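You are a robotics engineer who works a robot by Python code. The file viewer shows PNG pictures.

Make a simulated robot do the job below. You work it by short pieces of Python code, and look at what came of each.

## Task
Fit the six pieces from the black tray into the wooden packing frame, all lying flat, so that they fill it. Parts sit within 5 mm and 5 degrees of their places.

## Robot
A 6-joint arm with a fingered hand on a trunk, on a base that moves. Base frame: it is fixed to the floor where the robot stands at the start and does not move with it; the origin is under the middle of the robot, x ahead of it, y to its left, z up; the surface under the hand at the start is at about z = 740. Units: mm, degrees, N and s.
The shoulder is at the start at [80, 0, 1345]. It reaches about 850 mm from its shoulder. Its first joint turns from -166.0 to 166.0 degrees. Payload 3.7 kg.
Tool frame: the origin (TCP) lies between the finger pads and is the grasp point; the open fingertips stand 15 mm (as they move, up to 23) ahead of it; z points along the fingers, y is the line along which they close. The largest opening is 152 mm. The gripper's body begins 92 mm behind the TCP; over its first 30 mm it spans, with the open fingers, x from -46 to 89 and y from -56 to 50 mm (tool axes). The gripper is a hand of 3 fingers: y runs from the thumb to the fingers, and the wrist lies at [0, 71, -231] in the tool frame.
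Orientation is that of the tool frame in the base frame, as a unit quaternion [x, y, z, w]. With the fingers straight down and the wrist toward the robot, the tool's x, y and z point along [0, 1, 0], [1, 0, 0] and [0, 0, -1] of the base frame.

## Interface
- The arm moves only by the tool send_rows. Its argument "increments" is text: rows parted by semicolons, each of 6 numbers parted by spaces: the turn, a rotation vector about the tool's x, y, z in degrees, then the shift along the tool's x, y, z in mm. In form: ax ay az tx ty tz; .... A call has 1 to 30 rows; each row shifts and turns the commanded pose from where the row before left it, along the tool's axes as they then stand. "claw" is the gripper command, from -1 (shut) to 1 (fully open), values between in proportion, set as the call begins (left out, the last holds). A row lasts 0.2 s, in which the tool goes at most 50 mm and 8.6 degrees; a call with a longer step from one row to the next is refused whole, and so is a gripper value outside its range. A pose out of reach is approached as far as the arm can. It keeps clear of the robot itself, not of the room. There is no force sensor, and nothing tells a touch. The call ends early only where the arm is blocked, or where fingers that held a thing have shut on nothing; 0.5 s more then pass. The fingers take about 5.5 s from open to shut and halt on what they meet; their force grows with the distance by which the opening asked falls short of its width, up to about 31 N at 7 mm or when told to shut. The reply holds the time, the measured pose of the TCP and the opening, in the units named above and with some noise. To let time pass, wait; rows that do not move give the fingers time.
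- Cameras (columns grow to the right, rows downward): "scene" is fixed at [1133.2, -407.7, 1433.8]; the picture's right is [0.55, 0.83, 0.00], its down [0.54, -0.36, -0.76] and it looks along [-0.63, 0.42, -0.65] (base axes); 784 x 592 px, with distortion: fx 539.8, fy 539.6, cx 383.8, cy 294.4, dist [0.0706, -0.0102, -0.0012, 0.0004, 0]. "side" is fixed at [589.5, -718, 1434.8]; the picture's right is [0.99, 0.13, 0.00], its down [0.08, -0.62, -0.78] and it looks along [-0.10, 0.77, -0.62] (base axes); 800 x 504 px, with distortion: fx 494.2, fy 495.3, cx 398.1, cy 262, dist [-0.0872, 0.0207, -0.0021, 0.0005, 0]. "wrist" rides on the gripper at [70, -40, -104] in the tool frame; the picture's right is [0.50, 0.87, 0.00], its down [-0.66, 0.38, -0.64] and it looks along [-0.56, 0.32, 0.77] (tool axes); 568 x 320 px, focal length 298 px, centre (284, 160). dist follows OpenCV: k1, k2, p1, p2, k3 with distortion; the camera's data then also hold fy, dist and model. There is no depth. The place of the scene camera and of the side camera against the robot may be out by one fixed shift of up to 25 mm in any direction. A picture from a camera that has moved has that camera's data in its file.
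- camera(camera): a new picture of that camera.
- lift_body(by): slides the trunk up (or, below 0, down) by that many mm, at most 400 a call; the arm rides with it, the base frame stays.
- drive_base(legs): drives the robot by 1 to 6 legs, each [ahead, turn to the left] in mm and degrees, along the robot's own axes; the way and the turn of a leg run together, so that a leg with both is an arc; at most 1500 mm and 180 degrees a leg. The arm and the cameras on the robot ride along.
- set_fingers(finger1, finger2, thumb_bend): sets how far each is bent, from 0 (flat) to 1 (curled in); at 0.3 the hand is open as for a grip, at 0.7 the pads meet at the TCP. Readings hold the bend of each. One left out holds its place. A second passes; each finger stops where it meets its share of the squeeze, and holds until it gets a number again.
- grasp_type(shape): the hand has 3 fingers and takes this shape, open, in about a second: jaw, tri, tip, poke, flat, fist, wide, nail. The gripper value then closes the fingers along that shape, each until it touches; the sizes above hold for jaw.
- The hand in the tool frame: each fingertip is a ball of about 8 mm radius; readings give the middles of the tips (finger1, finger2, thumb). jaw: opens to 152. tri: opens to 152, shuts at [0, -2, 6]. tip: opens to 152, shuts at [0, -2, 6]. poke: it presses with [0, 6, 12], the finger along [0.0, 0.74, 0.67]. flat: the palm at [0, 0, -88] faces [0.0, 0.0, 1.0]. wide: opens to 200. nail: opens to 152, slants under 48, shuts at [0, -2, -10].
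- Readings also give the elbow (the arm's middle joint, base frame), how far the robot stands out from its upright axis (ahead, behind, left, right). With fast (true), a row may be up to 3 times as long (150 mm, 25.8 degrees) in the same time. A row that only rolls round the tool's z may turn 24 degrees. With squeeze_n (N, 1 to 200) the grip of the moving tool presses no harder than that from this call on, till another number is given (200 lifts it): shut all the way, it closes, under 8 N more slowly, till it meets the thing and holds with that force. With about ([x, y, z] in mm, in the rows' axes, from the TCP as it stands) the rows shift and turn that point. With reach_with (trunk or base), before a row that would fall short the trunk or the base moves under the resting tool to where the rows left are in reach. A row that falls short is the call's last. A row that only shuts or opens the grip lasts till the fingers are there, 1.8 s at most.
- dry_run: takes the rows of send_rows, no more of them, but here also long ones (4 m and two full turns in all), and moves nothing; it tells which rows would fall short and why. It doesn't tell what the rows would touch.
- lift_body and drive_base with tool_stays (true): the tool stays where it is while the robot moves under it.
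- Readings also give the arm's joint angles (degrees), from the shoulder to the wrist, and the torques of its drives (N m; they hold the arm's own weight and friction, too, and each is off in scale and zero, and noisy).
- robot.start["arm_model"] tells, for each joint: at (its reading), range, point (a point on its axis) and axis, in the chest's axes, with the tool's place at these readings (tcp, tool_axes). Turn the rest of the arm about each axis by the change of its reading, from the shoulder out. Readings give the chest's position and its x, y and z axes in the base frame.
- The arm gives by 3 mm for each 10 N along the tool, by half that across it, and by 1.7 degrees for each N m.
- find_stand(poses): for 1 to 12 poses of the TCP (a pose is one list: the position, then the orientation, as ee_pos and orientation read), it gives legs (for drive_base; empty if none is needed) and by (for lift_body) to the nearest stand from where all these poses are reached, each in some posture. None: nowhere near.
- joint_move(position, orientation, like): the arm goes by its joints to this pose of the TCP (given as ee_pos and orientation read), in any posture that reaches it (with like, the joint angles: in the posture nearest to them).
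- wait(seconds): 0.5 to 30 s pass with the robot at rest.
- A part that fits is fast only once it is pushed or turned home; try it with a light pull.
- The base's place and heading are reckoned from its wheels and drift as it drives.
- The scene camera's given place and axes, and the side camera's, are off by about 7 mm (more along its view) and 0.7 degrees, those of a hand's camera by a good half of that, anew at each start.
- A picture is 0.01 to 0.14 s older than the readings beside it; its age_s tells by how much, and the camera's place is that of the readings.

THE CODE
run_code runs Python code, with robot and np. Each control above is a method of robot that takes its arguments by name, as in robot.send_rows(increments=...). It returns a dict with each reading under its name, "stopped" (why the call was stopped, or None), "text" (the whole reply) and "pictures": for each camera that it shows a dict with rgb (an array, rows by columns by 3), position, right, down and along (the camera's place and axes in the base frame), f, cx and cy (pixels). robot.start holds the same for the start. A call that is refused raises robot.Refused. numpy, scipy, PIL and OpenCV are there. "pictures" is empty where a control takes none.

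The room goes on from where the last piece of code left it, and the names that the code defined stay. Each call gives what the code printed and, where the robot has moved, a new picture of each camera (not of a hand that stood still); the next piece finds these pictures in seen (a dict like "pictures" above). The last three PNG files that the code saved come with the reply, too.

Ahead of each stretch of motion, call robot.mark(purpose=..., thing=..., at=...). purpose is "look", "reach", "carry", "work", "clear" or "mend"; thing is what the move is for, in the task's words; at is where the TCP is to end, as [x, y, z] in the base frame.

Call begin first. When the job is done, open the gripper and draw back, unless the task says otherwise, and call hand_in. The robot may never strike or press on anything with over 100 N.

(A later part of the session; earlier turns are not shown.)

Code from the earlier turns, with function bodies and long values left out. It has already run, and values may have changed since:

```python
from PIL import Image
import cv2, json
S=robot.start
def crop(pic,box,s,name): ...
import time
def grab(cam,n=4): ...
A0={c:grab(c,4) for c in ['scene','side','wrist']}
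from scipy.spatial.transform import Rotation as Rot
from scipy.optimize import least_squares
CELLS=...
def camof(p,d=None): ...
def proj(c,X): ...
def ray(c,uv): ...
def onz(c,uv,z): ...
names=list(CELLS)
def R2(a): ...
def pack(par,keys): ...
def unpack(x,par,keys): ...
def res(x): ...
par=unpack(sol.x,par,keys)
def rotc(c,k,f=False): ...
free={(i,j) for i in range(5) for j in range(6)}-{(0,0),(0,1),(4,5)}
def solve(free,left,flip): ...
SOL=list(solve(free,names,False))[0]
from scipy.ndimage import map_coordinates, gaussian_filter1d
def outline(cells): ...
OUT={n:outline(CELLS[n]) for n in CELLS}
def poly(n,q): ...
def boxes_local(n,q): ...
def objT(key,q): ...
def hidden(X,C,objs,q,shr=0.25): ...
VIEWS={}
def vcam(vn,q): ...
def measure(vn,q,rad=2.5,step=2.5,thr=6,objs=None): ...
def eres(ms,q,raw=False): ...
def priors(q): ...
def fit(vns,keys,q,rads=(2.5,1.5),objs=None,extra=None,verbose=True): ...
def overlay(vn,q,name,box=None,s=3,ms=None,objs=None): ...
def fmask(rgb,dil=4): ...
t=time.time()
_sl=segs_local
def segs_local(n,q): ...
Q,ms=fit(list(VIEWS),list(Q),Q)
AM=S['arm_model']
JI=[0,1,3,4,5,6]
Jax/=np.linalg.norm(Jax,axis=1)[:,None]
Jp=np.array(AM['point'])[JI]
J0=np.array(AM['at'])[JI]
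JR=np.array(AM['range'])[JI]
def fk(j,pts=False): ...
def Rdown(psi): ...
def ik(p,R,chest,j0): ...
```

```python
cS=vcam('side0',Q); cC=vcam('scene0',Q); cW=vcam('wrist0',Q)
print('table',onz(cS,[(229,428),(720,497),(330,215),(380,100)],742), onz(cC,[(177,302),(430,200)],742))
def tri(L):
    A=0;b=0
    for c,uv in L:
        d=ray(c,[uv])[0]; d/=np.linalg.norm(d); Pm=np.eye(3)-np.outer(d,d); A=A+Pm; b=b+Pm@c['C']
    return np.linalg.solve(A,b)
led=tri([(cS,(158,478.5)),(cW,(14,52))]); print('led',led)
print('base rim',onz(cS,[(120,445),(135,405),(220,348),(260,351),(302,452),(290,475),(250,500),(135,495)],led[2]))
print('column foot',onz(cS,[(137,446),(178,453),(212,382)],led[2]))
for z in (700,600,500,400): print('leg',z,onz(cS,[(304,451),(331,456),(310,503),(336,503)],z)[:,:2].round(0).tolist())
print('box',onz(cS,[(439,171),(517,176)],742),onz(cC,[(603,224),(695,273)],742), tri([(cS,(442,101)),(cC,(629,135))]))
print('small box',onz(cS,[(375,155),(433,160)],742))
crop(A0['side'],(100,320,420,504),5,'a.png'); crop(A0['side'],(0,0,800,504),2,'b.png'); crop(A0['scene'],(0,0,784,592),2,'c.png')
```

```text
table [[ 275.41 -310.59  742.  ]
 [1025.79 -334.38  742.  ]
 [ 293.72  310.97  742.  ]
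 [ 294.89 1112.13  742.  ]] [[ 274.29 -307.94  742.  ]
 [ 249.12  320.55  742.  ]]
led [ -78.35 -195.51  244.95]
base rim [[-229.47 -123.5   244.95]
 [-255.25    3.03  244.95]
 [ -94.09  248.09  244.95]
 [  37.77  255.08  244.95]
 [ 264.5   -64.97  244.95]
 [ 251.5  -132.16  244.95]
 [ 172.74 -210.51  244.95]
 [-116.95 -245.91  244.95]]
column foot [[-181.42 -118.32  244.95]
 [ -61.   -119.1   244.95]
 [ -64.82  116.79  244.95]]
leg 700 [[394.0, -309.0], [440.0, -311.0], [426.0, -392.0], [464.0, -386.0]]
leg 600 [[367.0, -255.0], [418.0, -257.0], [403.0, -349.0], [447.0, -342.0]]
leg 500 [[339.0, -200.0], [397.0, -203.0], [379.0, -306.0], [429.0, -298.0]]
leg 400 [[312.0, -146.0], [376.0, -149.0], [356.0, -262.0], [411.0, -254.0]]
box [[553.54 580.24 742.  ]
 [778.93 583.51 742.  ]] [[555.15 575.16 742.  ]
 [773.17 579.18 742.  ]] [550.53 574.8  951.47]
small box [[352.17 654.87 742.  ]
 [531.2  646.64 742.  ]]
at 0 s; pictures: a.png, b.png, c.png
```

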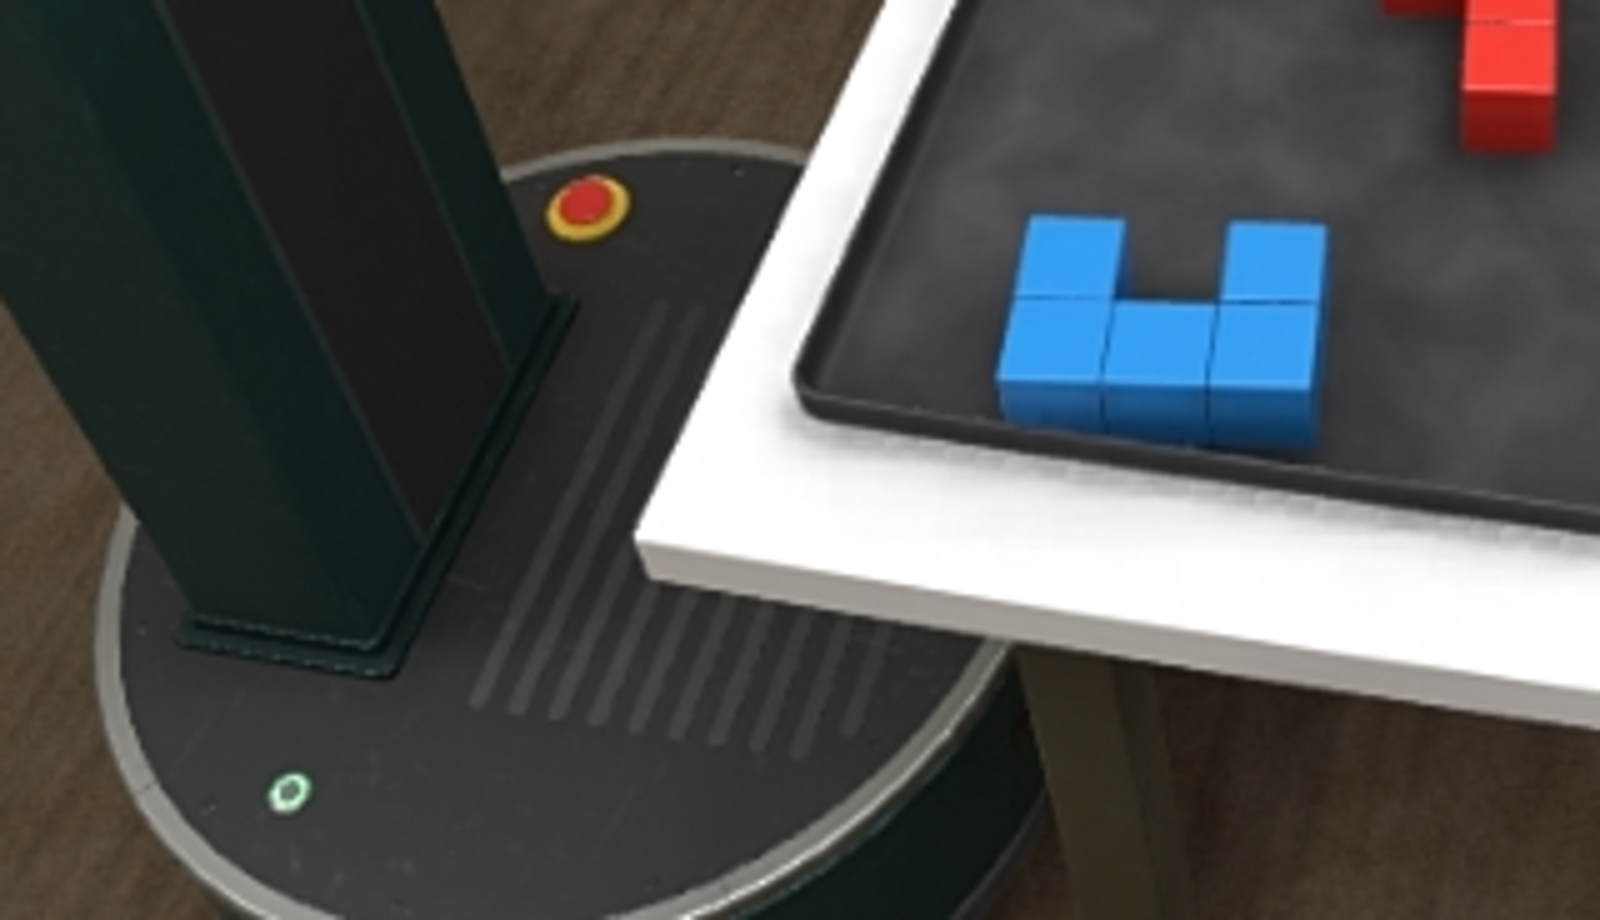

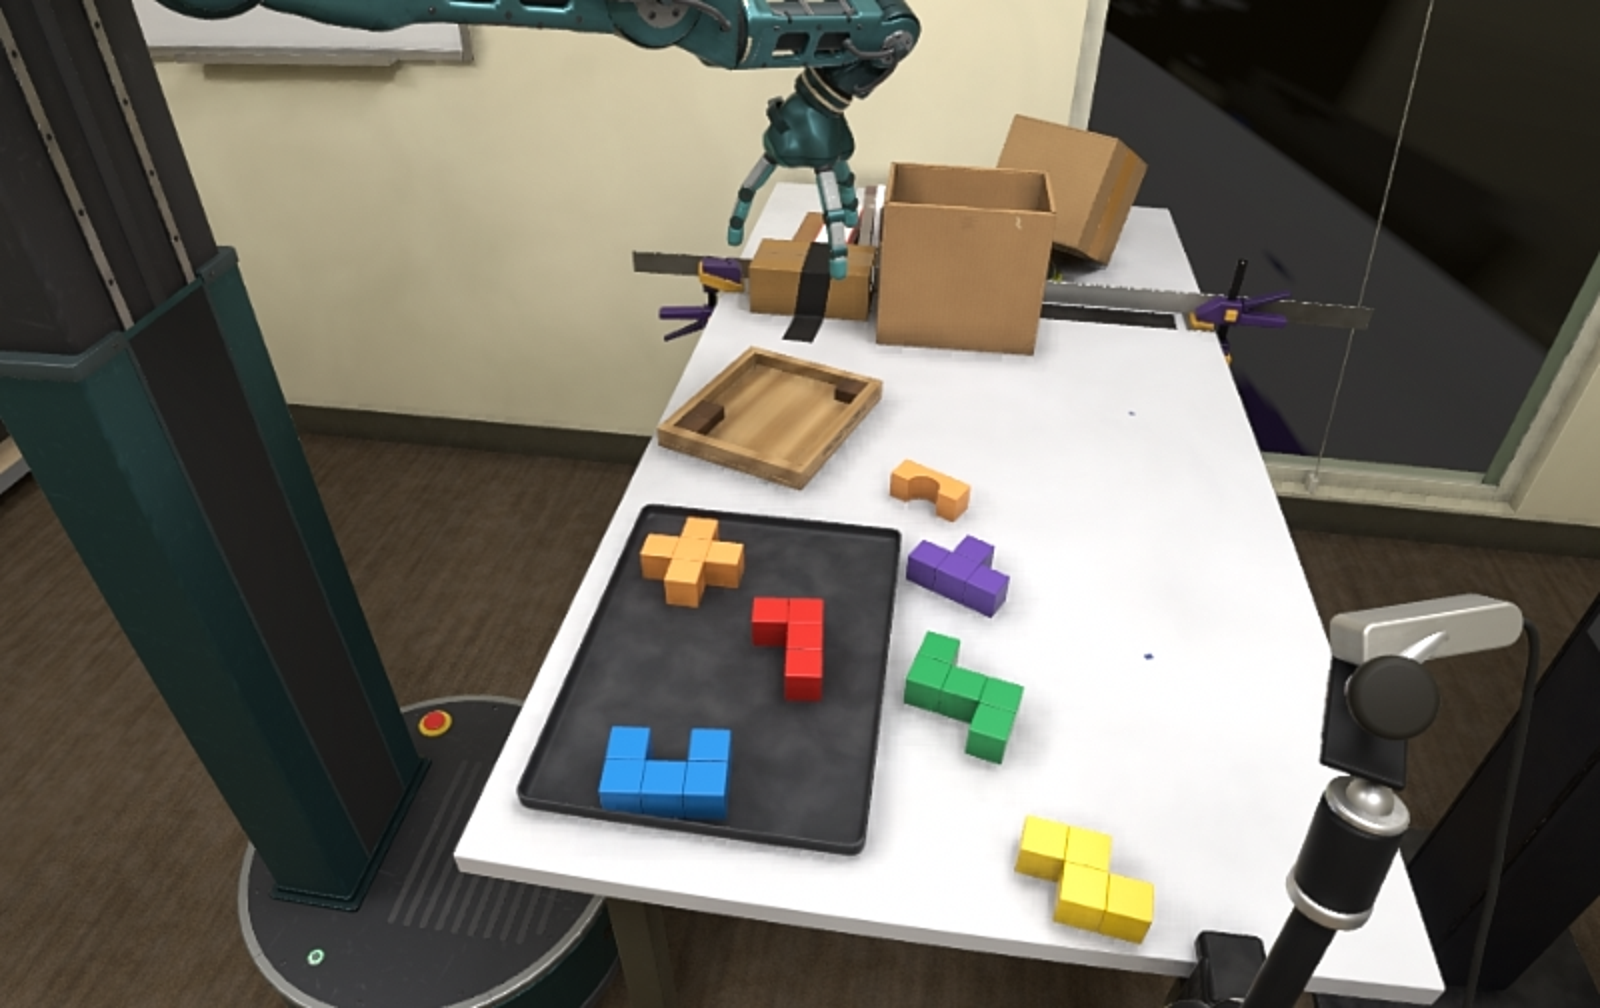

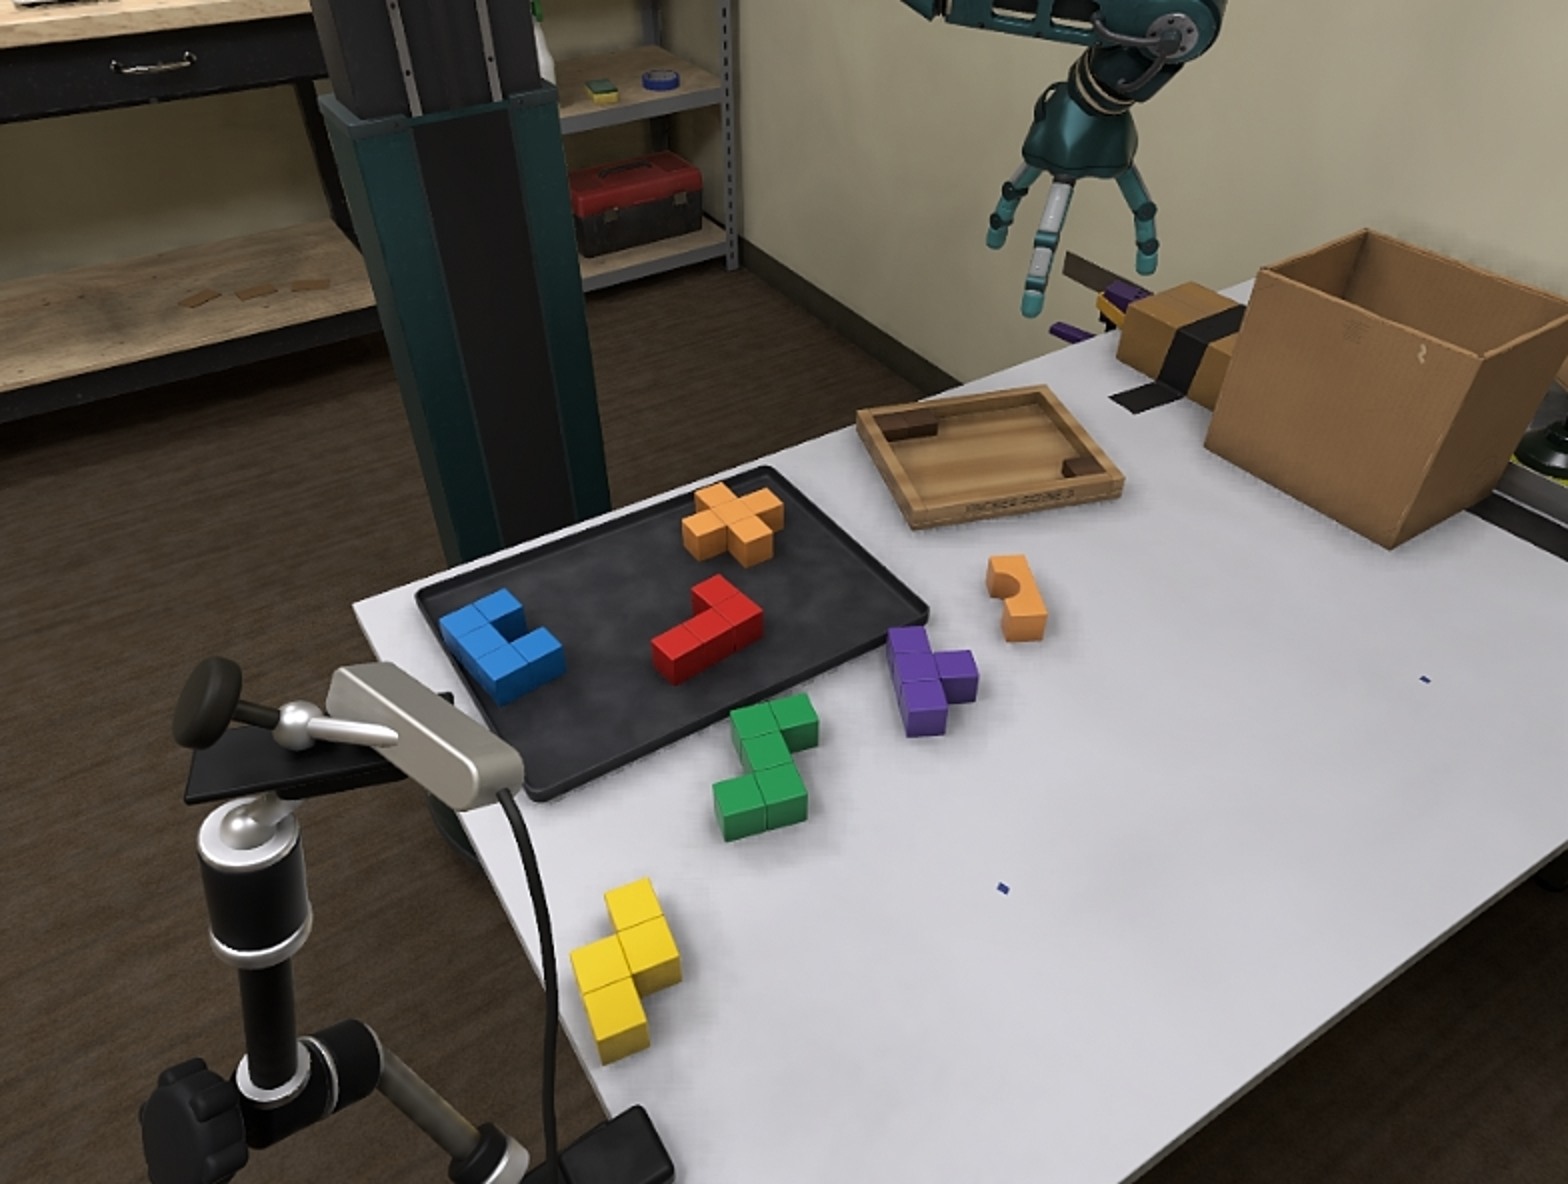

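```python
for nm,a,b in [('cam end/cable',(254,396),(762,313)),('ball',(125,411),(683,400)),('knob',(104,352),(696,350)),('cam far end',(180,340),(672,318)),('clamp',(319,553),(603,467))]:
    X=tri([(cC,a),(cS,b)]); print(nm,X,proj(cC,X),proj(cS,X))
from matplotlib.path import Path
```

```text
cam end/cable [ 892.89 -352.35 1125.93] [[251.45 400.91]] [[759.98 309.32]]
ball [ 811.8  -430.66 1083.59] [[124.28 412.04]] [[682.44 399.04]]
knob [ 802.88 -425.22 1140.66] [[103.87 352.2 ]] [[695.9  349.81]]
cam far end [ 803.93 -374.18 1125.33] [[180.33 339.36]] [[672.26 318.57]]
clamp [ 852.44 -311.97  760.2 ] [[318.63 553.76]] [[602.69 466.41]]
Traceback (most recent call last):
  File "code9", line 4, in <module>
    from matplotlib.path import Path
ModuleNotFoundError: No module named 'matplotlib'
at 0 s; pictures: none, as the robot has not moved
```

```python
from scipy.ndimage import distance_transform_edt
RB=8.0
def sdf(n,res=.25,L=160):
    N=int(2*L/res); im=np.zeros((N,N),np.uint8); cv2.fillPoly(im,[np.round((poly(n,Q)+L)/res).astype(np.int32)],1)
    D=distance_transform_edt(1-im)*res
    return lambda X: map_coordinates(D,[(X[...,1]+L)/res,(X[...,0]+L)/res],order=1,mode='nearest')
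SD={n:sdf(n) for n in names}
def owner(n,xy):
    o,k,_,_=SOL[n]; c=np.array(o)+R2(90*k)@xy/Q['cell'][0]; c=(int(np.floor(c[0]+.5)),int(np.floor(c[1]+.5)))
    return next((m[0].upper() for m,v in SOL.items() if c in v[3]),'')
def contacts(n,C,th):
    # C (N,2); th heading of tool y in piece frame; order thumb, f1(+x tool), f2
    rs=np.arange(95,5,-.5); out=[]
    for a in (th+180,th+60,th-60):
        d=R2(a)@[1,0]; D=SD[n](C[:,None]+rs[None,:,None]*d)
        hit=D<=RB
        # innermost entry with free run of 8 mm before it
        ent=hit[:,1:]&~hit[:,:-1]; idx=np.where(ent.any(1),ent.shape[1]-np.argmax(ent[:,::-1],1),0)
        r=np.where(idx>0,rs[idx],np.nan); X=C+np.nan_to_num(r)[:,None]*d
        t=np.array([-d[1],d[0]]); ang=[]
        for s in(-4,-1.5,1.5,4):
            D2=SD[n](X[:,None]+s*t+np.arange(9,-12,-.25)[None,:,None]*d)<=RB
            ang.append(np.where(D2.any(1),9-.25*np.argmax(D2,1),-12))
        out.append((r,X,np.array(ang).T,d))
    return out
GR={}
for n in names:
    com=np.mean(CELLS[n],0)*Q['cell'][0]; g=np.arange(-36,36.1,1.5); C=com+np.array([(a,b) for a in g for b in g]); L=[]
    for th in np.arange(0,120,5):
        o=contacts(n,C,th); r=np.array([x[0] for x in o]).T
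        for i in np.where(np.ptp(r,axis=1)<2.6)[0]:
            fr=[];own=set()
            for rr,X,an,d in o:
                a=an[i]
                if a[0]>0.3 and a[3]>0.3 and min(a[1],a[2])>-.8: fr.append(0)
                else: fr.append(np.degrees(np.arctan(max(abs(a[0]-a[1]),abs(a[3]-a[2]))/2.5)))
                for e in(0,5):
                    for b in range(0,360,45): own.add(owner(n,X[i]+e*d+R2(b)@[7.5,0]))
            own-={'',n[0].upper()}
            L.append((max(fr)+.3*np.mean(fr)+.5*np.linalg.norm(C[i]-com),th,C[i],r[i],np.round(fr),''.join(sorted(own))))
    L.sort(key=lambda x:x[0]); GR[n]=L; print(n,'com',com); sh=[]
    for l in L:
        if l[0]>70: break
        if any(l[5]==s[5] and np.linalg.norm(l[2]-s[2])<12 and abs((l[1]-s[1]+60)%120-60)<25 for s in sh): continue
        sh.append(l); print('  ',round(l[0]),l[1:])
        if len(sh)>11: break
```

```text
orange com [0. 0.]
   27 (np.int64(10), array([-7.5, 12. ]), array([52. , 49.5, 49.5]), array([11., 17.,  0.]), 'PY')
   27 (np.int64(20), array([-12. ,   7.5]), array([49.5, 52. , 49.5]), array([17., 11.,  0.]), 'GPY')
   27 (np.int64(40), array([12. ,  7.5]), array([49.5, 52. , 49.5]), array([ 0., 11., 17.]), 'G')
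   27 (np.int64(70), array([  7.5, -12. ]), array([49.5, 49.5, 52. ]), array([17.,  0., 11.]), 'GPY')
   27 (np.int64(80), array([12. , -7.5]), array([52. , 49.5, 49.5]), array([11.,  0., 17.]), 'PY')
   27 (np.int64(100), array([-12. ,  -7.5]), array([52. , 49.5, 49.5]), array([11., 17.,  0.]), 'PY')
red com [ -8.55 -25.64]
   30 (np.int64(40), array([-2.55, -6.14]), array([28.5, 31. , 28.5]), array([ 0., 11., 17.]), 'BG')
   36 (np.int64(50), array([-5.55, -3.14]), array([29. , 29. , 30.5]), array([ 0., 22.,  6.]), 'G')
   69 (np.int64(5), array([ -4.05, -19.64]), array([49.5, 48.5, 49.5]), array([35., 22., 54.]), 'BG')
blue com [ 0.   13.67]
   35 (np.int64(75), array([30.  ,  3.17]), array([28.5, 30. , 29.5]), array([11.,  0., 17.]), 'Y')
   35 (np.int64(105), array([-30.  ,   3.17]), array([28.5, 29.5, 30. ]), array([11., 17.,  0.]), 'RY')
   55 (np.int64(70), array([ 9.  , 21.17]), array([48.5, 49. , 50.5]), array([22., 42., 11.]), 'GY')
   55 (np.int64(110), array([-9.  , 21.17]), array([48.5, 50.5, 49. ]), array([22., 11., 42.]), 'RY')
   60 (np.int64(75), array([10.5 , 22.67]), array([48.5, 51. , 49.5]), array([17., 45., 17.]), 'G')
   62 (np.int64(80), array([-30.  ,  12.17]), array([37. , 37.5, 36. ]), array([ 6., 42.,  0.]), 'RY')
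   62 (np.int64(100), array([30.  , 12.17]), array([37. , 36. , 37.5]), array([ 6.,  0., 42.]), 'Y')
purple com [0.   8.55]
   45 (np.int64(0), array([-10.5 ,  16.05]), array([48. , 49. , 46.5]), array([17., 27., 31.]), 'GO')
   45 (np.int64(60), array([10.5 , 16.05]), array([46.5, 49. , 48. ]), array([31., 27., 17.]), 'G')
   66 (np.int64(90), array([-1.5 ,  8.55]), array([33. , 31.5, 31.5]), array([ 0., 60.,  0.]), 'GO')
   67 (np.int64(25), array([-9.  ,  5.55]), array([54.5, 53. , 52. ]), array([22.,  6., 54.]), 'GO')
   67 (np.int64(35), array([9.  , 5.55]), array([52. , 53. , 54.5]), array([54.,  6., 22.]), 'G')
green com [0. 0.]
   34 (np.int64(50), array([28.5, -3. ]), array([29. , 29. , 30.5]), array([ 0., 17., 11.]), 'OPR')
   34 (np.int64(110), array([-28.5,   3. ]), array([29. , 30.5, 29. ]), array([17., 11.,  0.]), 'PR')
   35 (np.int64(45), array([30., -3.]), array([30. , 28. , 29.5]), array([ 0., 17., 17.]), 'OPRY')
   36 (np.int64(40), array([31.5, -6. ]), array([28.5, 30.5, 28.5]), array([ 0., 11., 17.]), 'ORY')
yellow com [ 0.   17.09]
   26 (np.int64(50), array([-6.  , 30.59]), array([28.5, 29.5, 30.5]), array([ 0., 17.,  6.]), 'BGO')
   32 (np.int64(110), array([6.  , 3.59]), array([29.5, 30.5, 28.5]), array([22.,  6.,  0.]), 'BO')
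   33 (np.int64(45), array([12.  , 12.59]), array([48.5, 47.5, 48. ]), array([22., 17., 11.]), 'BGO')
   33 (np.int64(105), array([-12.  ,  23.09]), array([49. , 48. , 47.5]), array([17., 11., 22.]), 'BGO')
   43 (np.int64(0), array([-9.  , 17.09]), array([49.5, 48. , 48. ]), array([22., 27., 31.]), 'BG')
   53 (np.int64(5), array([ 0.  , 14.09]), array([49.5, 48. , 47. ]), array([42., 22., 35.]), 'BGO')
at 0 s; pictures: none, as the robot has not moved
```

```python
GRASP={'red':(47,(-4.3,-3.6),29.3),'yellow':(45,(-3.8,30.4),29.3),'yellowB':(45,(12,12),48),'blue':(73,(10,22),49.5),'blueC':(75,(30.4,3.8),29.3),'purple':(90,(0,9.5),32.7),'orange':(45,(10.7,10.7),49.7),'green':(45,(30.4,-3.8),29.3)}
def target(n,q,k=None):
    o,k0,_,_=SOL[n]; p=q['cell'][0]; f=q['frame']
    return np.r_[f[:2]+R2(f[2])@((np.array(o)-[2,2.5])*p),f[2]+90*k0]
def wrap(a): return (a+180)%360-180
def ikd(p,psi,chest):
    az=np.degrees(np.arctan2(p[1]-chest[1],p[0]-chest[0]-80)); ph=wrap(psi-az)
    j,e=ik(np.array(p),Rdown(psi),np.array(chest),np.array([-az,30,60,-40*np.sin(np.radians(ph)),-80-35*np.cos(np.radians(ph)),-ph*.95]))
    mg=min((j-JR[:,0]).min(),(JR[:,1]-j).min(),(j[2]-13)/3)
    return j,e,mg,fk(j,True)[2][2]+chest
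for bx in (110,):
  for gname,(th,c,r) in GRASP.items():
    n=gname.rstrip('BC'); T=target(n,Q); com=np.mean(CELLS[n],0)*Q['cell'][0]
    for k in range(3):
        def rng(pose,z,sym=0):
            cc=com+R2(sym)@(np.array(c)-com); p=pose[:2]+R2(pose[2])@cc; psi=wrap(pose[2]+th+120*k+sym); ok=[]
            for h in range(1080,1480,30):
                good=True
                for dz in(0,55):
                    j,e,mg,el=ikd([*p,z+dz],psi,[bx,0,h])
                    if e>.5 or mg<2 or el[2]<880: good=False;break
                if good: ok.append(h)
            return round(psi),(ok[0],ok[-1]) if ok else None
        print(gname,k,'place',rng(T,783),'pick',[rng(Q[n],773,s) for s in {'orange':(0,90,180,270),'green':(0,180),'yellow':(0,180)}.get(n,(0,))])
```

```text
red 0 place (27, None) pick [(53, (1440, 1470))]
red 1 place (147, (1350, 1440)) pick [(173, None)]
red 2 place (-93, (1230, 1470)) pick [(-67, (1440, 1470))]
yellow 0 place (115, (1380, 1410)) pick [(35, None), (-145, None)]
yellow 1 place (-125, None) pick [(155, None), (-25, None)]
yellow 2 place (-5, None) pick [(-85, None), (95, None)]
yellowB 0 place (115, (1380, 1380)) pick [(35, None), (-145, (1080, 1110))]
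yellowB 1 place (-125, (1440, 1470)) pick [(155, None), (-25, None)]
yellowB 2 place (-5, None) pick [(-85, None), (95, (1080, 1110))]
blue 0 place (53, None) pick [(79, (1260, 1470))]
blue 1 place (173, (1230, 1470)) pick [(-161, (1260, 1470))]
blue 2 place (-67, (1260, 1470)) pick [(-41, None)]
blueC 0 place (55, None) pick [(81, (1230, 1470))]
blueC 1 place (175, (1230, 1470)) pick [(-159, (1230, 1470))]
blueC 2 place (-65, (1290, 1470)) pick [(-39, None)]
purple 0 place (-110, (1320, 1440)) pick [(61, None)]
purple 1 place (10, None) pick [(-179, (1410, 1440))]
purple 2 place (130, None) pick [(-59, None)]
orange 0 place (25, None) pick [(44, None), (134, (1290, 1470)), (-136, (1290, 1470)), (-46, (1470, 1470))]
orange 1 place (145, (1230, 1350)) pick [(164, (1260, 1470)), (-106, (1260, 1470)), (-16, None), (74, (1470, 1470))]
orange 2 place (-95, (1170, 1410)) pick [(-76, (1380, 1470)), (14, None), (104, (1380, 1470)), (-166, None)]
green 0 place (25, None) pick [(29, None), (-151, (1200, 1440))]
green 1 place (145, (1320, 1410)) pick [(149, (1170, 1380)), (-31, None)]
green 2 place (-95, (1200, 1470)) pick [(-91, (1230, 1260)), (89, (1230, 1380))]
at 0 s; pictures: none, as the robot has not moved
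```

```python
SH=np.array([80,-.2,.1]); W0=Jp[4]; E0=Jp[2]; L1=np.linalg.norm(E0-SH); L2=np.linalg.norm(W0-E0)
el_=lambda v: np.degrees(np.arctan2(v[2],np.hypot(v[0],v[1])))
a1_0=el_(E0-SH); a2_0=el_(W0-E0); af_0=el_(Jax[3]); Rt0=np.array(AM['tool_axes']).T
Wt=Rt0.T@(W0-AM['tcp']); At=Rt0.T@Jax[5]
print(L1,L2,a1_0,a2_0,af_0,Wt,At)
def quick(p,R,chest):
    w=np.array(p)+R@Wt-chest-SH; D=np.linalg.norm(w); slack=L1+L2-D
    D=min(D,L1+L2-1e-6); e=el_(w)
    a1=e-np.degrees(np.arccos((L1**2+D*D-L2**2)/(2*L1*D))); a2=e+np.degrees(np.arccos(np.clip((L2**2+D*D-L1**2)/(2*L2*D),-1,1)))
    az=np.arctan2(w[1],w[0]); af=np.radians(a2+af_0-a2_0); f=np.array([np.cos(af)*np.cos(az),np.cos(af)*np.sin(az),np.sin(af)])
    a=R@At; j6=-np.degrees(np.arccos(f@a)); ax=np.cross(f,a); ax/=np.linalg.norm(ax)
    j7=np.degrees(np.arctan2(np.cross(ax,R[:,0])@a,ax@R[:,0]))
    return slack,j6,j7,chest[2]+L1*np.sin(np.radians(a1)),J0[1]+a1-a1_0,J0[2]+(a2-a1)-(a2_0-a1_0)
print(quick(S['ee_pos'],Rdown(0),np.array([0,0,1345.5])))
def okq(p,R,ch):
    s,j6,j7,ez,j2,j4=quick(p,R,np.array(ch,float)); return s>3 and j6>-114 and abs(j7)<170 and ez>880 and j4<145
def table(bx,lift=35):
  for gname,(th,c,r) in GRASP.items():
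    n=gname.rstrip('BCD'); T=target(n,Q); com=np.mean(CELLS[n],0)*Q['cell'][0]
    for k in range(3):
        def rng(pose,z,sym=0):
            cc=com+R2(sym)@(np.array(c)-com); p=pose[:2]+R2(pose[2])@cc; psi=wrap(pose[2]+th+120*k+sym); R=Rdown(psi)
            ok=[h for h in range(1000,1480,10) if okq([*p,z],R,[bx,0,h]) and okq([*p,z+lift],R,[bx,0,h])]
            return f"{psi:.0f}:"+(f"{ok[0]}-{ok[-1]}" if ok else '-')
        print(' ',gname,k,'place',rng(T,783),' pick',*[rng(Q[n],773,s) for s in {'orange':(0,90,180,270),'green':(0,180),'yellow':(0,180)}.get(n,(0,))])
for bx in (0,80,120): print(bx); table(bx)
```

```text
343.0847125711083 264.08184337436 -12.627105394550819 -12.931986289000127 -5.312851195944735 [   0.05   70.72 -230.59] [-0.   -0.64  0.77]
(np.float64(-0.23880395591140768), np.float64(-115.16737036917543), np.float64(44.17679085159338), np.float64(1269.056787935071), np.float64(71.27288687120279), np.float64(13.48151407168152))
0
  red 0 place 27:-  pick 53:1350-1360
  red 1 place 147:1210-1400  pick 173:-
  red 2 place -93:1170-1450  pick -67:1330-1370
  yellow 0 place 115:1260-1320  pick 35:- -145:-
  yellow 1 place -125:1160-1430  pick 155:- -25:-
  yellow 2 place -5:-  pick -85:- 95:-
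  yellowB 0 place 115:1230-1280  pick 35:- -145:-
  yellowB 1 place -125:1140-1410  pick 155:- -25:-
  yellowB 2 place -5:-  pick -85:- 95:-
  blue 0 place 53:-  pick 79:1200-1450
  blue 1 place 173:1170-1450  pick -161:1200-1470
  blue 2 place -67:1190-1410  pick -41:-
  blueC 0 place 55:-  pick 81:1170-1430
  blueC 1 place 175:1180-1450  pick -159:1180-1450
  blueC 2 place -65:1210-1400  pick -39:-
  purple 0 place -110:1110-1360  pick 61:-
  purple 1 place 10:-  pick -179:-
  purple 2 place 130:1150-1190  pick -59:-
  orange 0 place 25:-  pick 44:1440-1460 134:1230-1470 -136:1230-1470 -46:1420-1470
  orange 1 place 145:1020-1220  pick 164:1230-1470 -106:1230-1470 -16:1460-1470 74:1390-1470
  orange 2 place -95:1060-1310  pick -76:1330-1470 14:1460-1470 104:1300-1470 -166:1360-1470
  green 0 place 25:-  pick 29:- -151:1080-1310
  green 1 place 145:1160-1340  pick 149:1000-1210 -31:-
  green 2 place -95:1140-1400  pick -91:- 89:1040-1210
80
  red 0 place 27:-  pick 53:1400-1450
  red 1 place 147:1280-1440  pick 173:-
  red 2 place -93:1200-1470  pick -67:1390-1450
  yellow 0 place 115:1330-1390  pick 35:- -145:-
  yellow 1 place -125:1330-1470  pick 155:- -25:-
  yellow 2 place -5:1360-1370  pick -85:- 95:-
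  yellowB 0 place 115:1310-1360  pick 35:- -145:-
  yellowB 1 place -125:1270-1470  pick 155:- -25:-
  yellowB 2 place -5:-  pick -85:- 95:-
  blue 0 place 53:-  pick 79:1220-1470
  blue 1 place 173:1200-1470  pick -161:1220-1470
  blue 2 place -67:1210-1470  pick -41:-
  blueC 0 place 55:-  pick 81:1210-1470
  blueC 1 place 175:1210-1470  pick -159:1210-1470
  blueC 2 place -65:1240-1470  pick -39:-
  purple 0 place -110:1170-1420  pick 61:-
  purple 1 place 10:-  pick -179:1380-1410
  purple 2 place 130:1250-1290  pick -59:1240-1250
  orange 0 place 25:-  pick 44:1470-1470 134:1240-1470 -136:1240-1470 -46:1440-1470
  orange 1 place 145:1160-1320  pick 164:1230-1470 -106:1230-1470 -16:- 74:1420-1470
  orange 2 place -95:1140-1400  pick -76:1340-1470 14:- 104:1330-1470 -166:1430-1470
  green 0 place 25:-  pick 29:- -151:1160-1410
  green 1 place 145:1240-1400  pick 149:1120-1360 -31:-
  green 2 place -95:1180-1460  pick -91:1150-1200 89:1170-1360
120
  red 0 place 27:1410-1410  pick 53:1410-1470
  red 1 place 147:1310-1460  pick 173:-
  red 2 place -93:1210-1470  pick -67:1410-1470
  yellow 0 place 115:1360-1410  pick 35:- -145:-
  yellow 1 place -125:-  pick 155:- -25:-
  yellow 2 place -5:1380-1400  pick -85:- 95:1000-1050
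  yellowB 0 place 115:1340-1390  pick 35:- -145:1000-1150
  yellowB 1 place -125:1440-1470  pick 155:- -25:-
  yellowB 2 place -5:1360-1380  pick -85:- 95:1000-1160
  blue 0 place 53:-  pick 79:1220-1470
  blue 1 place 173:1210-1470  pick -161:1220-1470
  blue 2 place -67:1220-1470  pick -41:1460-1460
  blueC 0 place 55:-  pick 81:1220-1470
  blueC 1 place 175:1210-1470  pick -159:1220-1470
  blueC 2 place -65:1240-1470  pick -39:1440-1440
  purple 0 place -110:1350-1440  pick 61:-
  purple 1 place 10:-  pick -179:1370-1450
  purple 2 place 130:1280-1310  pick -59:1290-1320
  orange 0 place 25:-  pick 44:- 134:1260-1470 -136:1270-1470 -46:1440-1470
  orange 1 place 145:1210-1350  pick 164:1250-1470 -106:1240-1470 -16:- 74:1430-1470
  orange 2 place -95:1160-1430  pick -76:1340-1470 14:- 104:1340-1470 -166:-
  green 0 place 25:-  pick 29:- -151:1180-1450
  green 1 place 145:1280-1420  pick 149:1150-1410 -31:-
  green 2 place -95:1200-1470  pick -91:1220-1280 89:1200-1410
at 0 s; pictures: none, as the robot has not moved
```

```python
from scipy.spatial.transform import Slerp
from scipy.ndimage import maximum_filter1d
CMD=[np.array([468.5,373.7,980.7]),Rdown(0)]; LAST=S; LOG=[]
def heading(R): return np.degrees(np.arctan2(R[1,1]-R[0,0],R[0,1]+R[1,0]))
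def tiltof(R): return Rot.from_matrix(R@Rdown(heading(R)).T).as_rotvec()
def smooth(u): u=np.clip(u,0,1); return u*u*(3-2*u)
def dense(vias,p1,R1,dpsi=None,rot=(0,1),blend=25,chest=None,lim=-113,N=400,start=None):
    p0,R0=start or CMD; W=np.array([p0]+[np.array(v,float) for v in vias]+[np.array(p1,float)])
    s=np.r_[0,np.cumsum(np.linalg.norm(np.diff(W,axis=0),axis=1))]+np.arange(len(W))*1e-6; u=np.linspace(0,1,N)
    Pp=np.stack([np.interp(u*s[-1],s,W[:,i]) for i in range(3)],1)
    if len(vias):
        sg=blend/s[-1]*N*.5; E=np.r_[2*Pp[0]-Pp[:0:-1],Pp,2*Pp[-1]-Pp[-2::-1]]; Pp=gaussian_filter1d(E,sg,axis=0)[N-1:2*N-1]
    h0=heading(R0); d=wrap(heading(R1)-h0)
    if dpsi is not None: d+=360*round((dpsi-d)/360)
    w=np.clip((u-rot[0])/(rot[1]-rot[0]),0,1); w=.5*w+.5*smooth(w) if rot!=(0,1) else w
    t0,t1=tiltof(R0),tiltof(R1)
    Rs=[Rot.from_rotvec(t0+(t1-t0)*a).as_matrix()@Rdown(h0+d*a) for a in w]
    ch=np.array(chest if chest is not None else LAST['chest position'],float)
    j6=np.array([quick(p,R,ch)[1] for p,R in zip(Pp,Rs)]); need=np.maximum(0,lim-j6); tl=np.zeros(N)
    if need.max()>1.5 and s[-1]>100:
        def ax(p): a=np.arctan2(p[1]-ch[1],p[0]-ch[0]-80); return np.array([np.sin(a),-np.cos(a),0])
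        for i in range(0,N):
            while tl[i]<40 and quick(Pp[i],Rot.from_rotvec(ax(Pp[i])*np.radians(tl[i])).as_matrix()@Rs[i],ch)[1]<lim: tl[i]+=1
        tl=gaussian_filter1d(maximum_filter1d(tl,41),14)*smooth(u/.15)*smooth((1-u)/.15)
        Rs=[Rot.from_rotvec(ax(p)*np.radians(t)).as_matrix()@R for p,R,t in zip(Pp,Rs,tl)]
    return Pp,Rs,tl
def timed(Pp,Rs,v=44,w=7.8,acc=3):
    RR=Rot.from_matrix(np.array(Rs)); c=np.maximum(np.linalg.norm(np.diff(Pp,axis=0),axis=1)/v,np.degrees((RR[:-1].inv()*RR[1:]).magnitude())/w)+1e-9
    s=np.r_[0,np.cumsum(c)]; n=1
    while True:
        i=np.arange(n)+1; sp=np.minimum(1,np.minimum(i,n+1-i)/acc)
        if sp.sum()>=s[-1]: break
        n+=1
    ss=np.minimum(np.cumsum(sp)/sp.sum()*s[-1],s[-1])
    return list(zip(np.stack([np.interp(ss,s,Pp[:,i]) for i in range(3)],1),Slerp(s,RR)(ss).as_matrix()))
def rows(poses,start=None):
    p,R=start or CMD; out=[]
    for p2,R2_ in poses:
        out.append(' '.join(f'{x:.4f}' for x in np.r_[np.degrees(Rot.from_matrix(R.T@R2_).as_rotvec()),R.T@(p2-p)])); p,R=p2,R2_
    return '; '.join(out)
def show(poses,chest=None):
    ch=np.array(chest if chest is not None else LAST['chest position'],float)
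    for p,R in poses: print(p.round(0),'psi %.0f tilt %.1f'%(heading(R),np.degrees(np.linalg.norm(tiltof(R)))),np.round(quick(p,R,ch)))
def report(r):
    R=Rot.from_quat(r['orientation']).as_matrix(); ft=np.array(r['fingertips'])
    print('t',r['t'],'stopped',r['stopped'],'ee',r['ee_pos'],'cmd',CMD[0],'psi %.2f cmd %.2f'%(heading(R),heading(CMD[1])),'tilt',np.degrees(tiltof(R))[:2])
    print(' width',r['gripper_width'],'bend',r['bend'],'tips',r['fingertips'],'r',np.hypot(ft[:,0],ft[:,1]))
    print(' j',r['joint angles'],'tq',r['joint torques'],'chest',r['chest position'],r['robot x, y, heading'])
def send(poses,quiet=False,**kw):
    global LAST
    for i in range(0,len(poses),30):
        ch=poses[i:i+30]; r=robot.send_rows(increments=rows(ch),**kw); CMD[0],CMD[1]=np.array(ch[-1][0]),np.array(ch[-1][1]); LAST=r; LOG.append((CMD[0].copy(),CMD[1].copy(),r))
        if r['stopped']: print('STOPPED',r['text']); break
    if not quiet: report(r)
    return r
def grasp_pose(n,th,c,depth,q=None):
    q=q or Q; R,t=objT(n,q); p=t+R@np.r_[c,q['H'][0]-depth+6]; return p,Rdown(q[n][2]+th)
pg,Rg=grasp_pose('red',45+240,(-3.8,-3.8),8); print(pg,heading(Rg))
Pp,Rs,tl=dense([[560,150,905]],pg+[0,0,45],Rg); poses=timed(Pp,Rs); show(poses)
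print(robot.dry_run(increments=rows(poses))['text'])
Pp,Rs,tl=dense([],pg+[0,0,45],Rg,lim=-180); poses=timed(Pp,Rs); show(poses)
print(robot.dry_run(increments=rows(poses))['text'])
```

```text
[517.71 -32.26 775.61] -69.48820217877729
[472. 366. 978.] psi -1 tilt 1.9 [  12. -124.   50. 1212.   61.   36.]
[475. 358. 975.] psi -3 tilt 6.7 [  34. -128.   53. 1172.   54.   52.]
[478. 349. 973.] psi -4 tilt 14.0 [  66. -128.   54. 1134.   46.   68.]
[481. 342. 970.] psi -5 tilt 21.3 [  96. -126.   53. 1106.   40.   79.]
[485. 334. 967.] psi -7 tilt 28.7 [ 123. -123.   51. 1082.   34.   89.]
[488. 325. 964.] psi -8 tilt 36.0 [ 148. -118.   48. 1061.   28.   96.]
[499. 299. 955.] psi -13 tilt 40.0 [ 162. -113.   46. 1046.   23.  100.]
[514. 262. 943.] psi -19 tilt 39.4 [ 163. -112.   47. 1041.   22.  100.]
[529. 225. 930.] psi -26 tilt 36.7 [ 156. -111.   49. 1041.   22.   98.]
[545. 188. 918.] psi -32 tilt 33.4 [ 144. -111.   51. 1044.   23.   95.]
[557. 151. 905.] psi -38 tilt 29.4 [ 128. -111.   53. 1049.   24.   90.]
[552. 113. 888.] psi -45 tilt 25.4 [ 124. -112.   56. 1046.   23.   89.]
[543.  76. 871.] psi -51 tilt 21.8 [ 120. -112.   58. 1043.   22.   87.]
[534.  39. 854.] psi -57 tilt 17.7 [ 111. -111.   60. 1042.   22.   85.]
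[528.  13. 842.] psi -62 tilt 11.9 [  94. -112.   63. 1049.   24.   79.]
[524.  -4. 834.] psi -65 tilt 5.1 [  70. -114.   65. 1063.   29.   70.]
[521. -20. 826.] psi -67 tilt 0.9 [  55. -113.   66. 1072.   31.   63.]
[518. -32. 821.] psi -69 tilt 0.0 [  51. -112.   66. 1074.   32.   61.]
would fall short: row 1, 2, 3, 4, 5, 6, 7, 8, 10, 11, 13, 15, 16, 17 (row 1: joint 3 at its end (1 is at the shoulder); short by 6.0 mm and 2.0 degrees; another posture of the arm reaches the last pose; with reach_with the robot looks for a place from which the rows are in reach)
fingertips at the last pose, as now bent (base frame): [[601.0, -46.0, 814.0], [464.0, -97.0, 814.0], [488.0, 47.0, 814.0]]
[470. 360. 975.] psi -2 tilt 0.0 [   8. -124.   51. 1218.   62.   33.]
[473. 333. 965.] psi -7 tilt 0.0 [  22. -128.   56. 1181.   56.   45.]
[478. 293. 949.] psi -14 tilt 0.0 [  41. -130.   62. 1146.   49.   56.]
[483. 252. 933.] psi -21 tilt 0.0 [  56. -130.   65. 1121.   43.   63.]
[488. 211. 917.] psi -28 tilt 0.0 [  67. -129.   68. 1103.   39.   68.]
[493. 171. 901.] psi -35 tilt 0.0 [  74. -128.   69. 1089.   36.   71.]
[498. 130. 885.] psi -42 tilt 0.0 [  77. -126.   69. 1079.   33.   72.]
[503.  90. 869.] psi -49 tilt 0.0 [  76. -124.   69. 1072.   31.   72.]
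[508.  49. 853.] psi -56 tilt 0.0 [  71. -121.   68. 1069.   31.   70.]
[513.   8. 837.] psi -63 tilt 0.0 [  63. -117.   67. 1070.   31.   66.]
[516. -19. 826.] psi -67 tilt 0.0 [  55. -114.   66. 1072.   31.   63.]
[518. -32. 821.] psi -69 tilt 0.0 [  51. -112.   66. 1074.   32.   61.]
would fall short: row 1, 2, 3, 4, 5, 6, 9, 10, 11, 12 (row 1: joint 3 at its end (1 is at the shoulder); short by 6.0 mm and 1.0 degrees; another posture of the arm reaches the last pose; with reach_with the robot looks for a place from which the rows are in reach)
fingertips at the last pose, as now bent (base frame): [[601.0, -46.0, 815.0], [464.0, -97.0, 815.0], [488.0, 47.0, 815.0]]
at 0 s; pictures: scene, wrist, side
```

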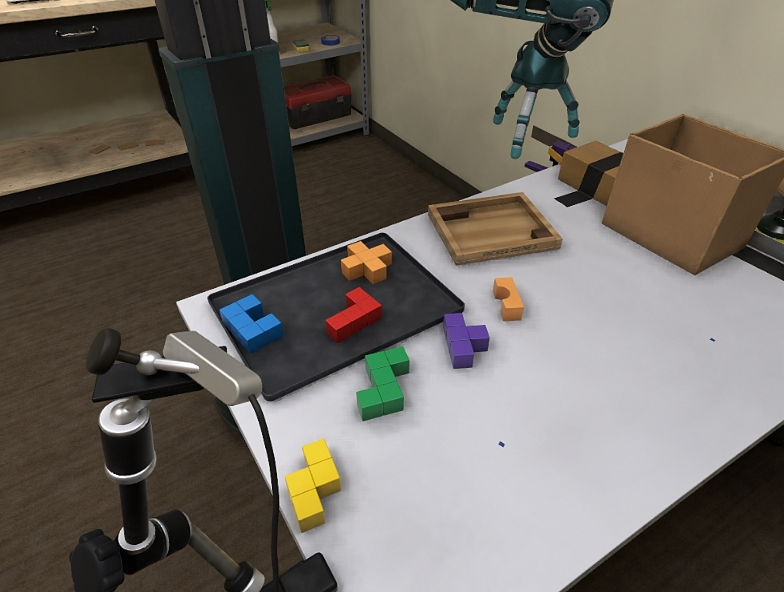

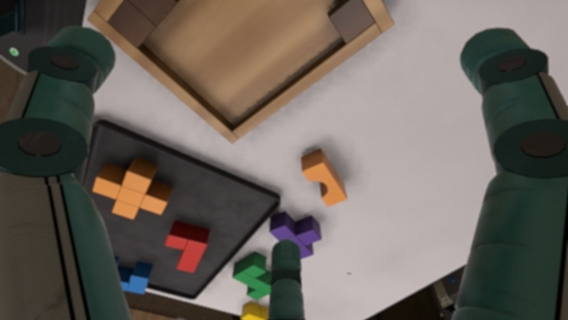

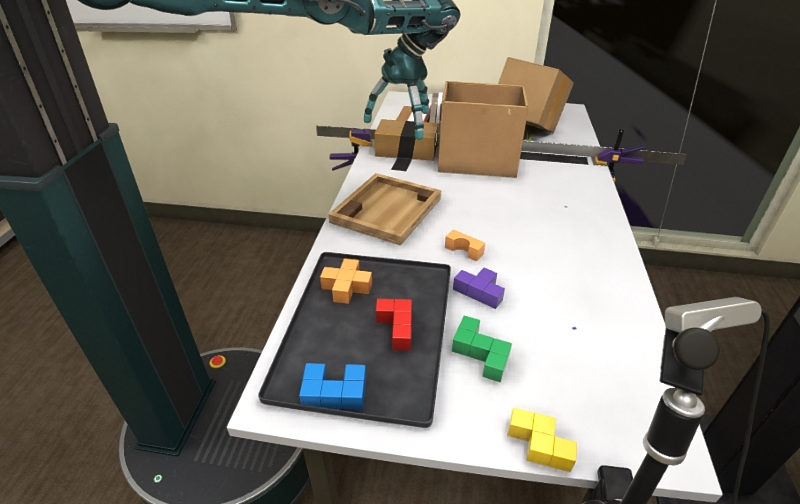

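```python
def solve_j(p,R,ch):
    s,j6,j7,ez,j2,j4=quick(p,R,ch); w=np.array(p)+R@Wt-ch-SH
    best=None
    for j5 in (np.sign(j7)*30,):
        j,e=ik(np.array(p),R,ch,np.array([-np.degrees(np.arctan2(w[1],w[0])),j2,j4,j5,j6,j7]))
    return j,e
def fkN(J):
    n=len(J); R=np.tile(np.eye(3),(n,1,1)); t=np.zeros((n,3))
    for i in range(6):
        r=Rot.from_rotvec(np.radians(J[:,i]-J0[i])[:,None]*Jax[i]).as_matrix()
        t=t+np.einsum('nij,nj->ni',R,Jp[i]-r@Jp[i]); R=R@r
    return R@Rt0,R@np.array(AM['tcp'])+t
def jpath(a,b,zmin,chest=None,n=14,wt=1.0,j0=None,N=200):
    ch=np.array(chest if chest is not None else CH,float)
    ja,ea=(j0,0) if j0 is not None else solve_j(*a,ch); jb,eb=solve_j(*b,ch)
    if max(ea,eb)>.5: print('IK error',ea,eb)
    lo=JR[:,0]+2;hi=JR[:,1]-2;lo[2]=min(22,ja[2]+4,jb[2])
    def f(x):
        J=np.r_[[ja],x.reshape(-1,6),[jb]]; R,t=fkN(J); t=t+ch
        return np.r_[np.diff(J,axis=0).ravel()*.5,np.diff(J,2,axis=0).ravel()*2,np.diff(t,axis=0).ravel()*.25,np.diff(t,2,axis=0).ravel()*.7,wt*57*R[:,:2,2].ravel(),2*np.maximum(0,zmin-t[1:-1,2])]
    x=np.clip(np.linspace(ja,jb,n+2)[1:-1],lo+.01,hi-.01).ravel()
    s=least_squares(f,x,bounds=(np.tile(lo,n),np.tile(hi,n)),max_nfev=40)
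    from scipy.interpolate import CubicSpline
    u=np.linspace(0,1,N); J=CubicSpline(np.linspace(0,1,n+2),np.r_[[ja],s.x.reshape(-1,6),[jb]])(u); R,t=fkN(J); t=t+ch
    t=t+(1-u)[:,None]*(a[0]-t[0])+u[:,None]*(b[0]-t[-1])
    da=Rot.from_matrix(a[1]@R[0].T).as_rotvec(); db=Rot.from_matrix(b[1]@R[-1].T).as_rotvec()
    R=(Rot.from_rotvec((1-u)[:,None]*da+u[:,None]*db)*Rot.from_matrix(R)).as_matrix()
    return t,list(R)
CH=np.array([0,0,1345.3])
Pp,Rs=jpath(CMD,(pg+[0,0,45],Rg),820,j0=J0); poses=timed(Pp,Rs); show(poses)
print(robot.dry_run(increments=rows(poses))['text'])
```

```text
[475. 368. 973.] psi -3 tilt 0.3 [   1. -117.   47. 1249.   68.   20.]
[486. 354. 957.] psi -8 tilt 0.6 [   1. -115.   49. 1238.   66.   21.]
[503. 325. 933.] psi -15 tilt 0.5 [   3. -113.   52. 1215.   62.   25.]
[516. 291. 912.] psi -22 tilt 0.1 [   6. -112.   55. 1192.   58.   29.]
[526. 254. 893.] psi -28 tilt 0.2 [  10. -112.   57. 1169.   53.   34.]
[533. 215. 878.] psi -33 tilt 0.4 [  15. -112.   59. 1149.   49.   39.]
[537. 175. 864.] psi -39 tilt 0.4 [  21. -113.   60. 1131.   45.   44.]
[538. 134. 852.] psi -44 tilt 0.4 [  27. -113.   61. 1115.   42.   48.]
[537.  92. 842.] psi -50 tilt 0.4 [  34. -113.   62. 1102.   39.   52.]
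[532.  51. 833.] psi -56 tilt 0.4 [  40. -113.   63. 1091.   36.   55.]
[526.   9. 826.] psi -63 tilt 0.4 [  45. -113.   65. 1082.   34.   58.]
[521. -18. 822.] psi -67 tilt 0.2 [  49. -113.   65. 1076.   32.   60.]
[518. -32. 821.] psi -69 tilt 0.0 [  51. -112.   66. 1074.   32.   61.]
every row is in reach
fingertips at the last pose, as now bent (base frame): [[601.0, -46.0, 814.0], [464.0, -97.0, 814.0], [489.0, 47.0, 814.0]]
at 0 s; pictures: scene, wrist, side
```

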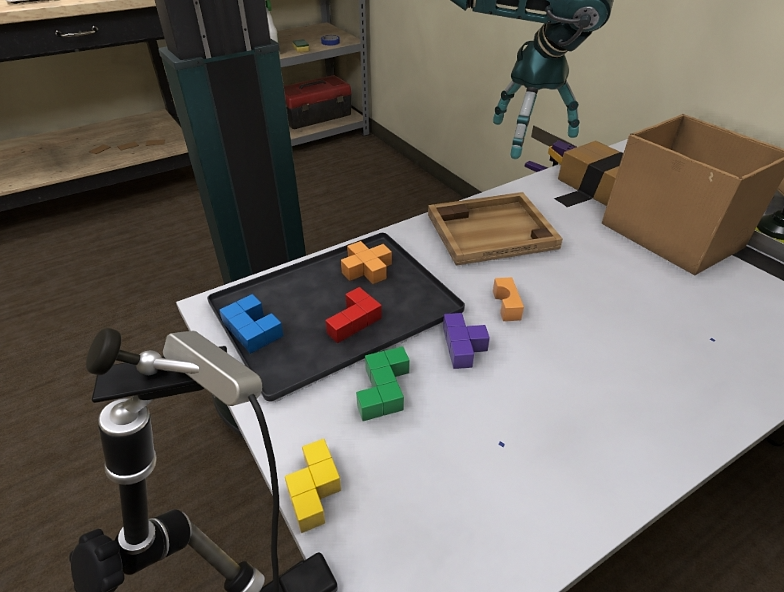

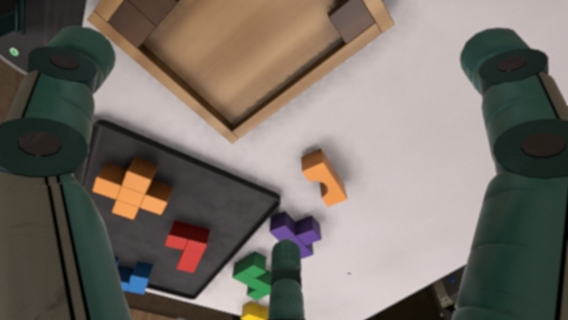

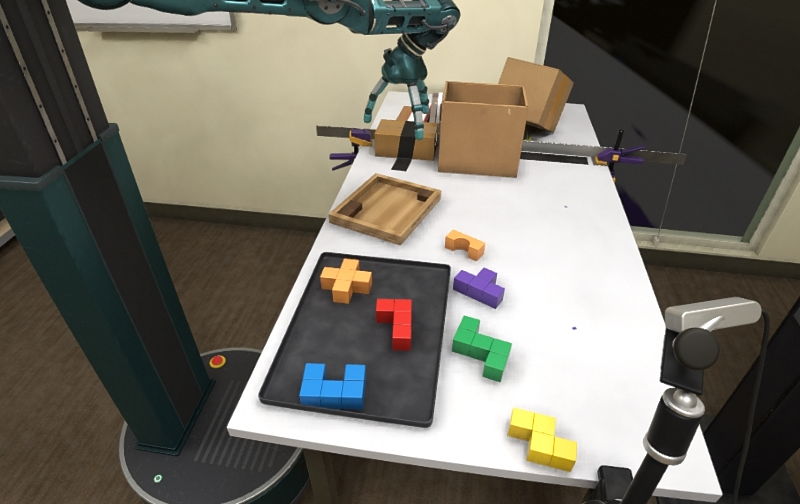

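```python
robot.mark(purpose='reach',thing='red L piece',at=[float(x) for x in pg])
r=send(poses,claw=-0.15)
print({k:v for k,v in r['pictures']['wrist'].items() if k!='rgb'})
```

```text
t 3.1 stopped None ee [516.1, -32.8, 819.7] cmd [517.71 -32.26 820.61] psi -69.61 cmd -69.49 tilt [ 0.25 -0.07]
 width 63.5 bend [0.53, 0.53, 0.53] tips [[35.0, 19.8, 6.7], [-35.4, 20.1, 5.6], [-0.4, -41.4, 6.5]] r [40.21 40.71 41.4 ]
 j [12.3, 31.4, 0.0, 61.9, 36.2, -112.9, 65.9] tq [0.49, 12.65, -0.07, 4.98, 0.34, -0.54, 0.15] chest [0.8, 0.4, 1345.4] [-1.4, -0.4, 0.2]
Traceback (most recent call last):
  File "code15", line 4, in <module>
    print({k:v for k,v in r['pictures']['wrist'].items() if k!='rgb'})
                          ~~~~~~~~~~~~~^^^^^^^^^
KeyError: 'wrist'
at 3 s; pictures: scene, wrist, side
```

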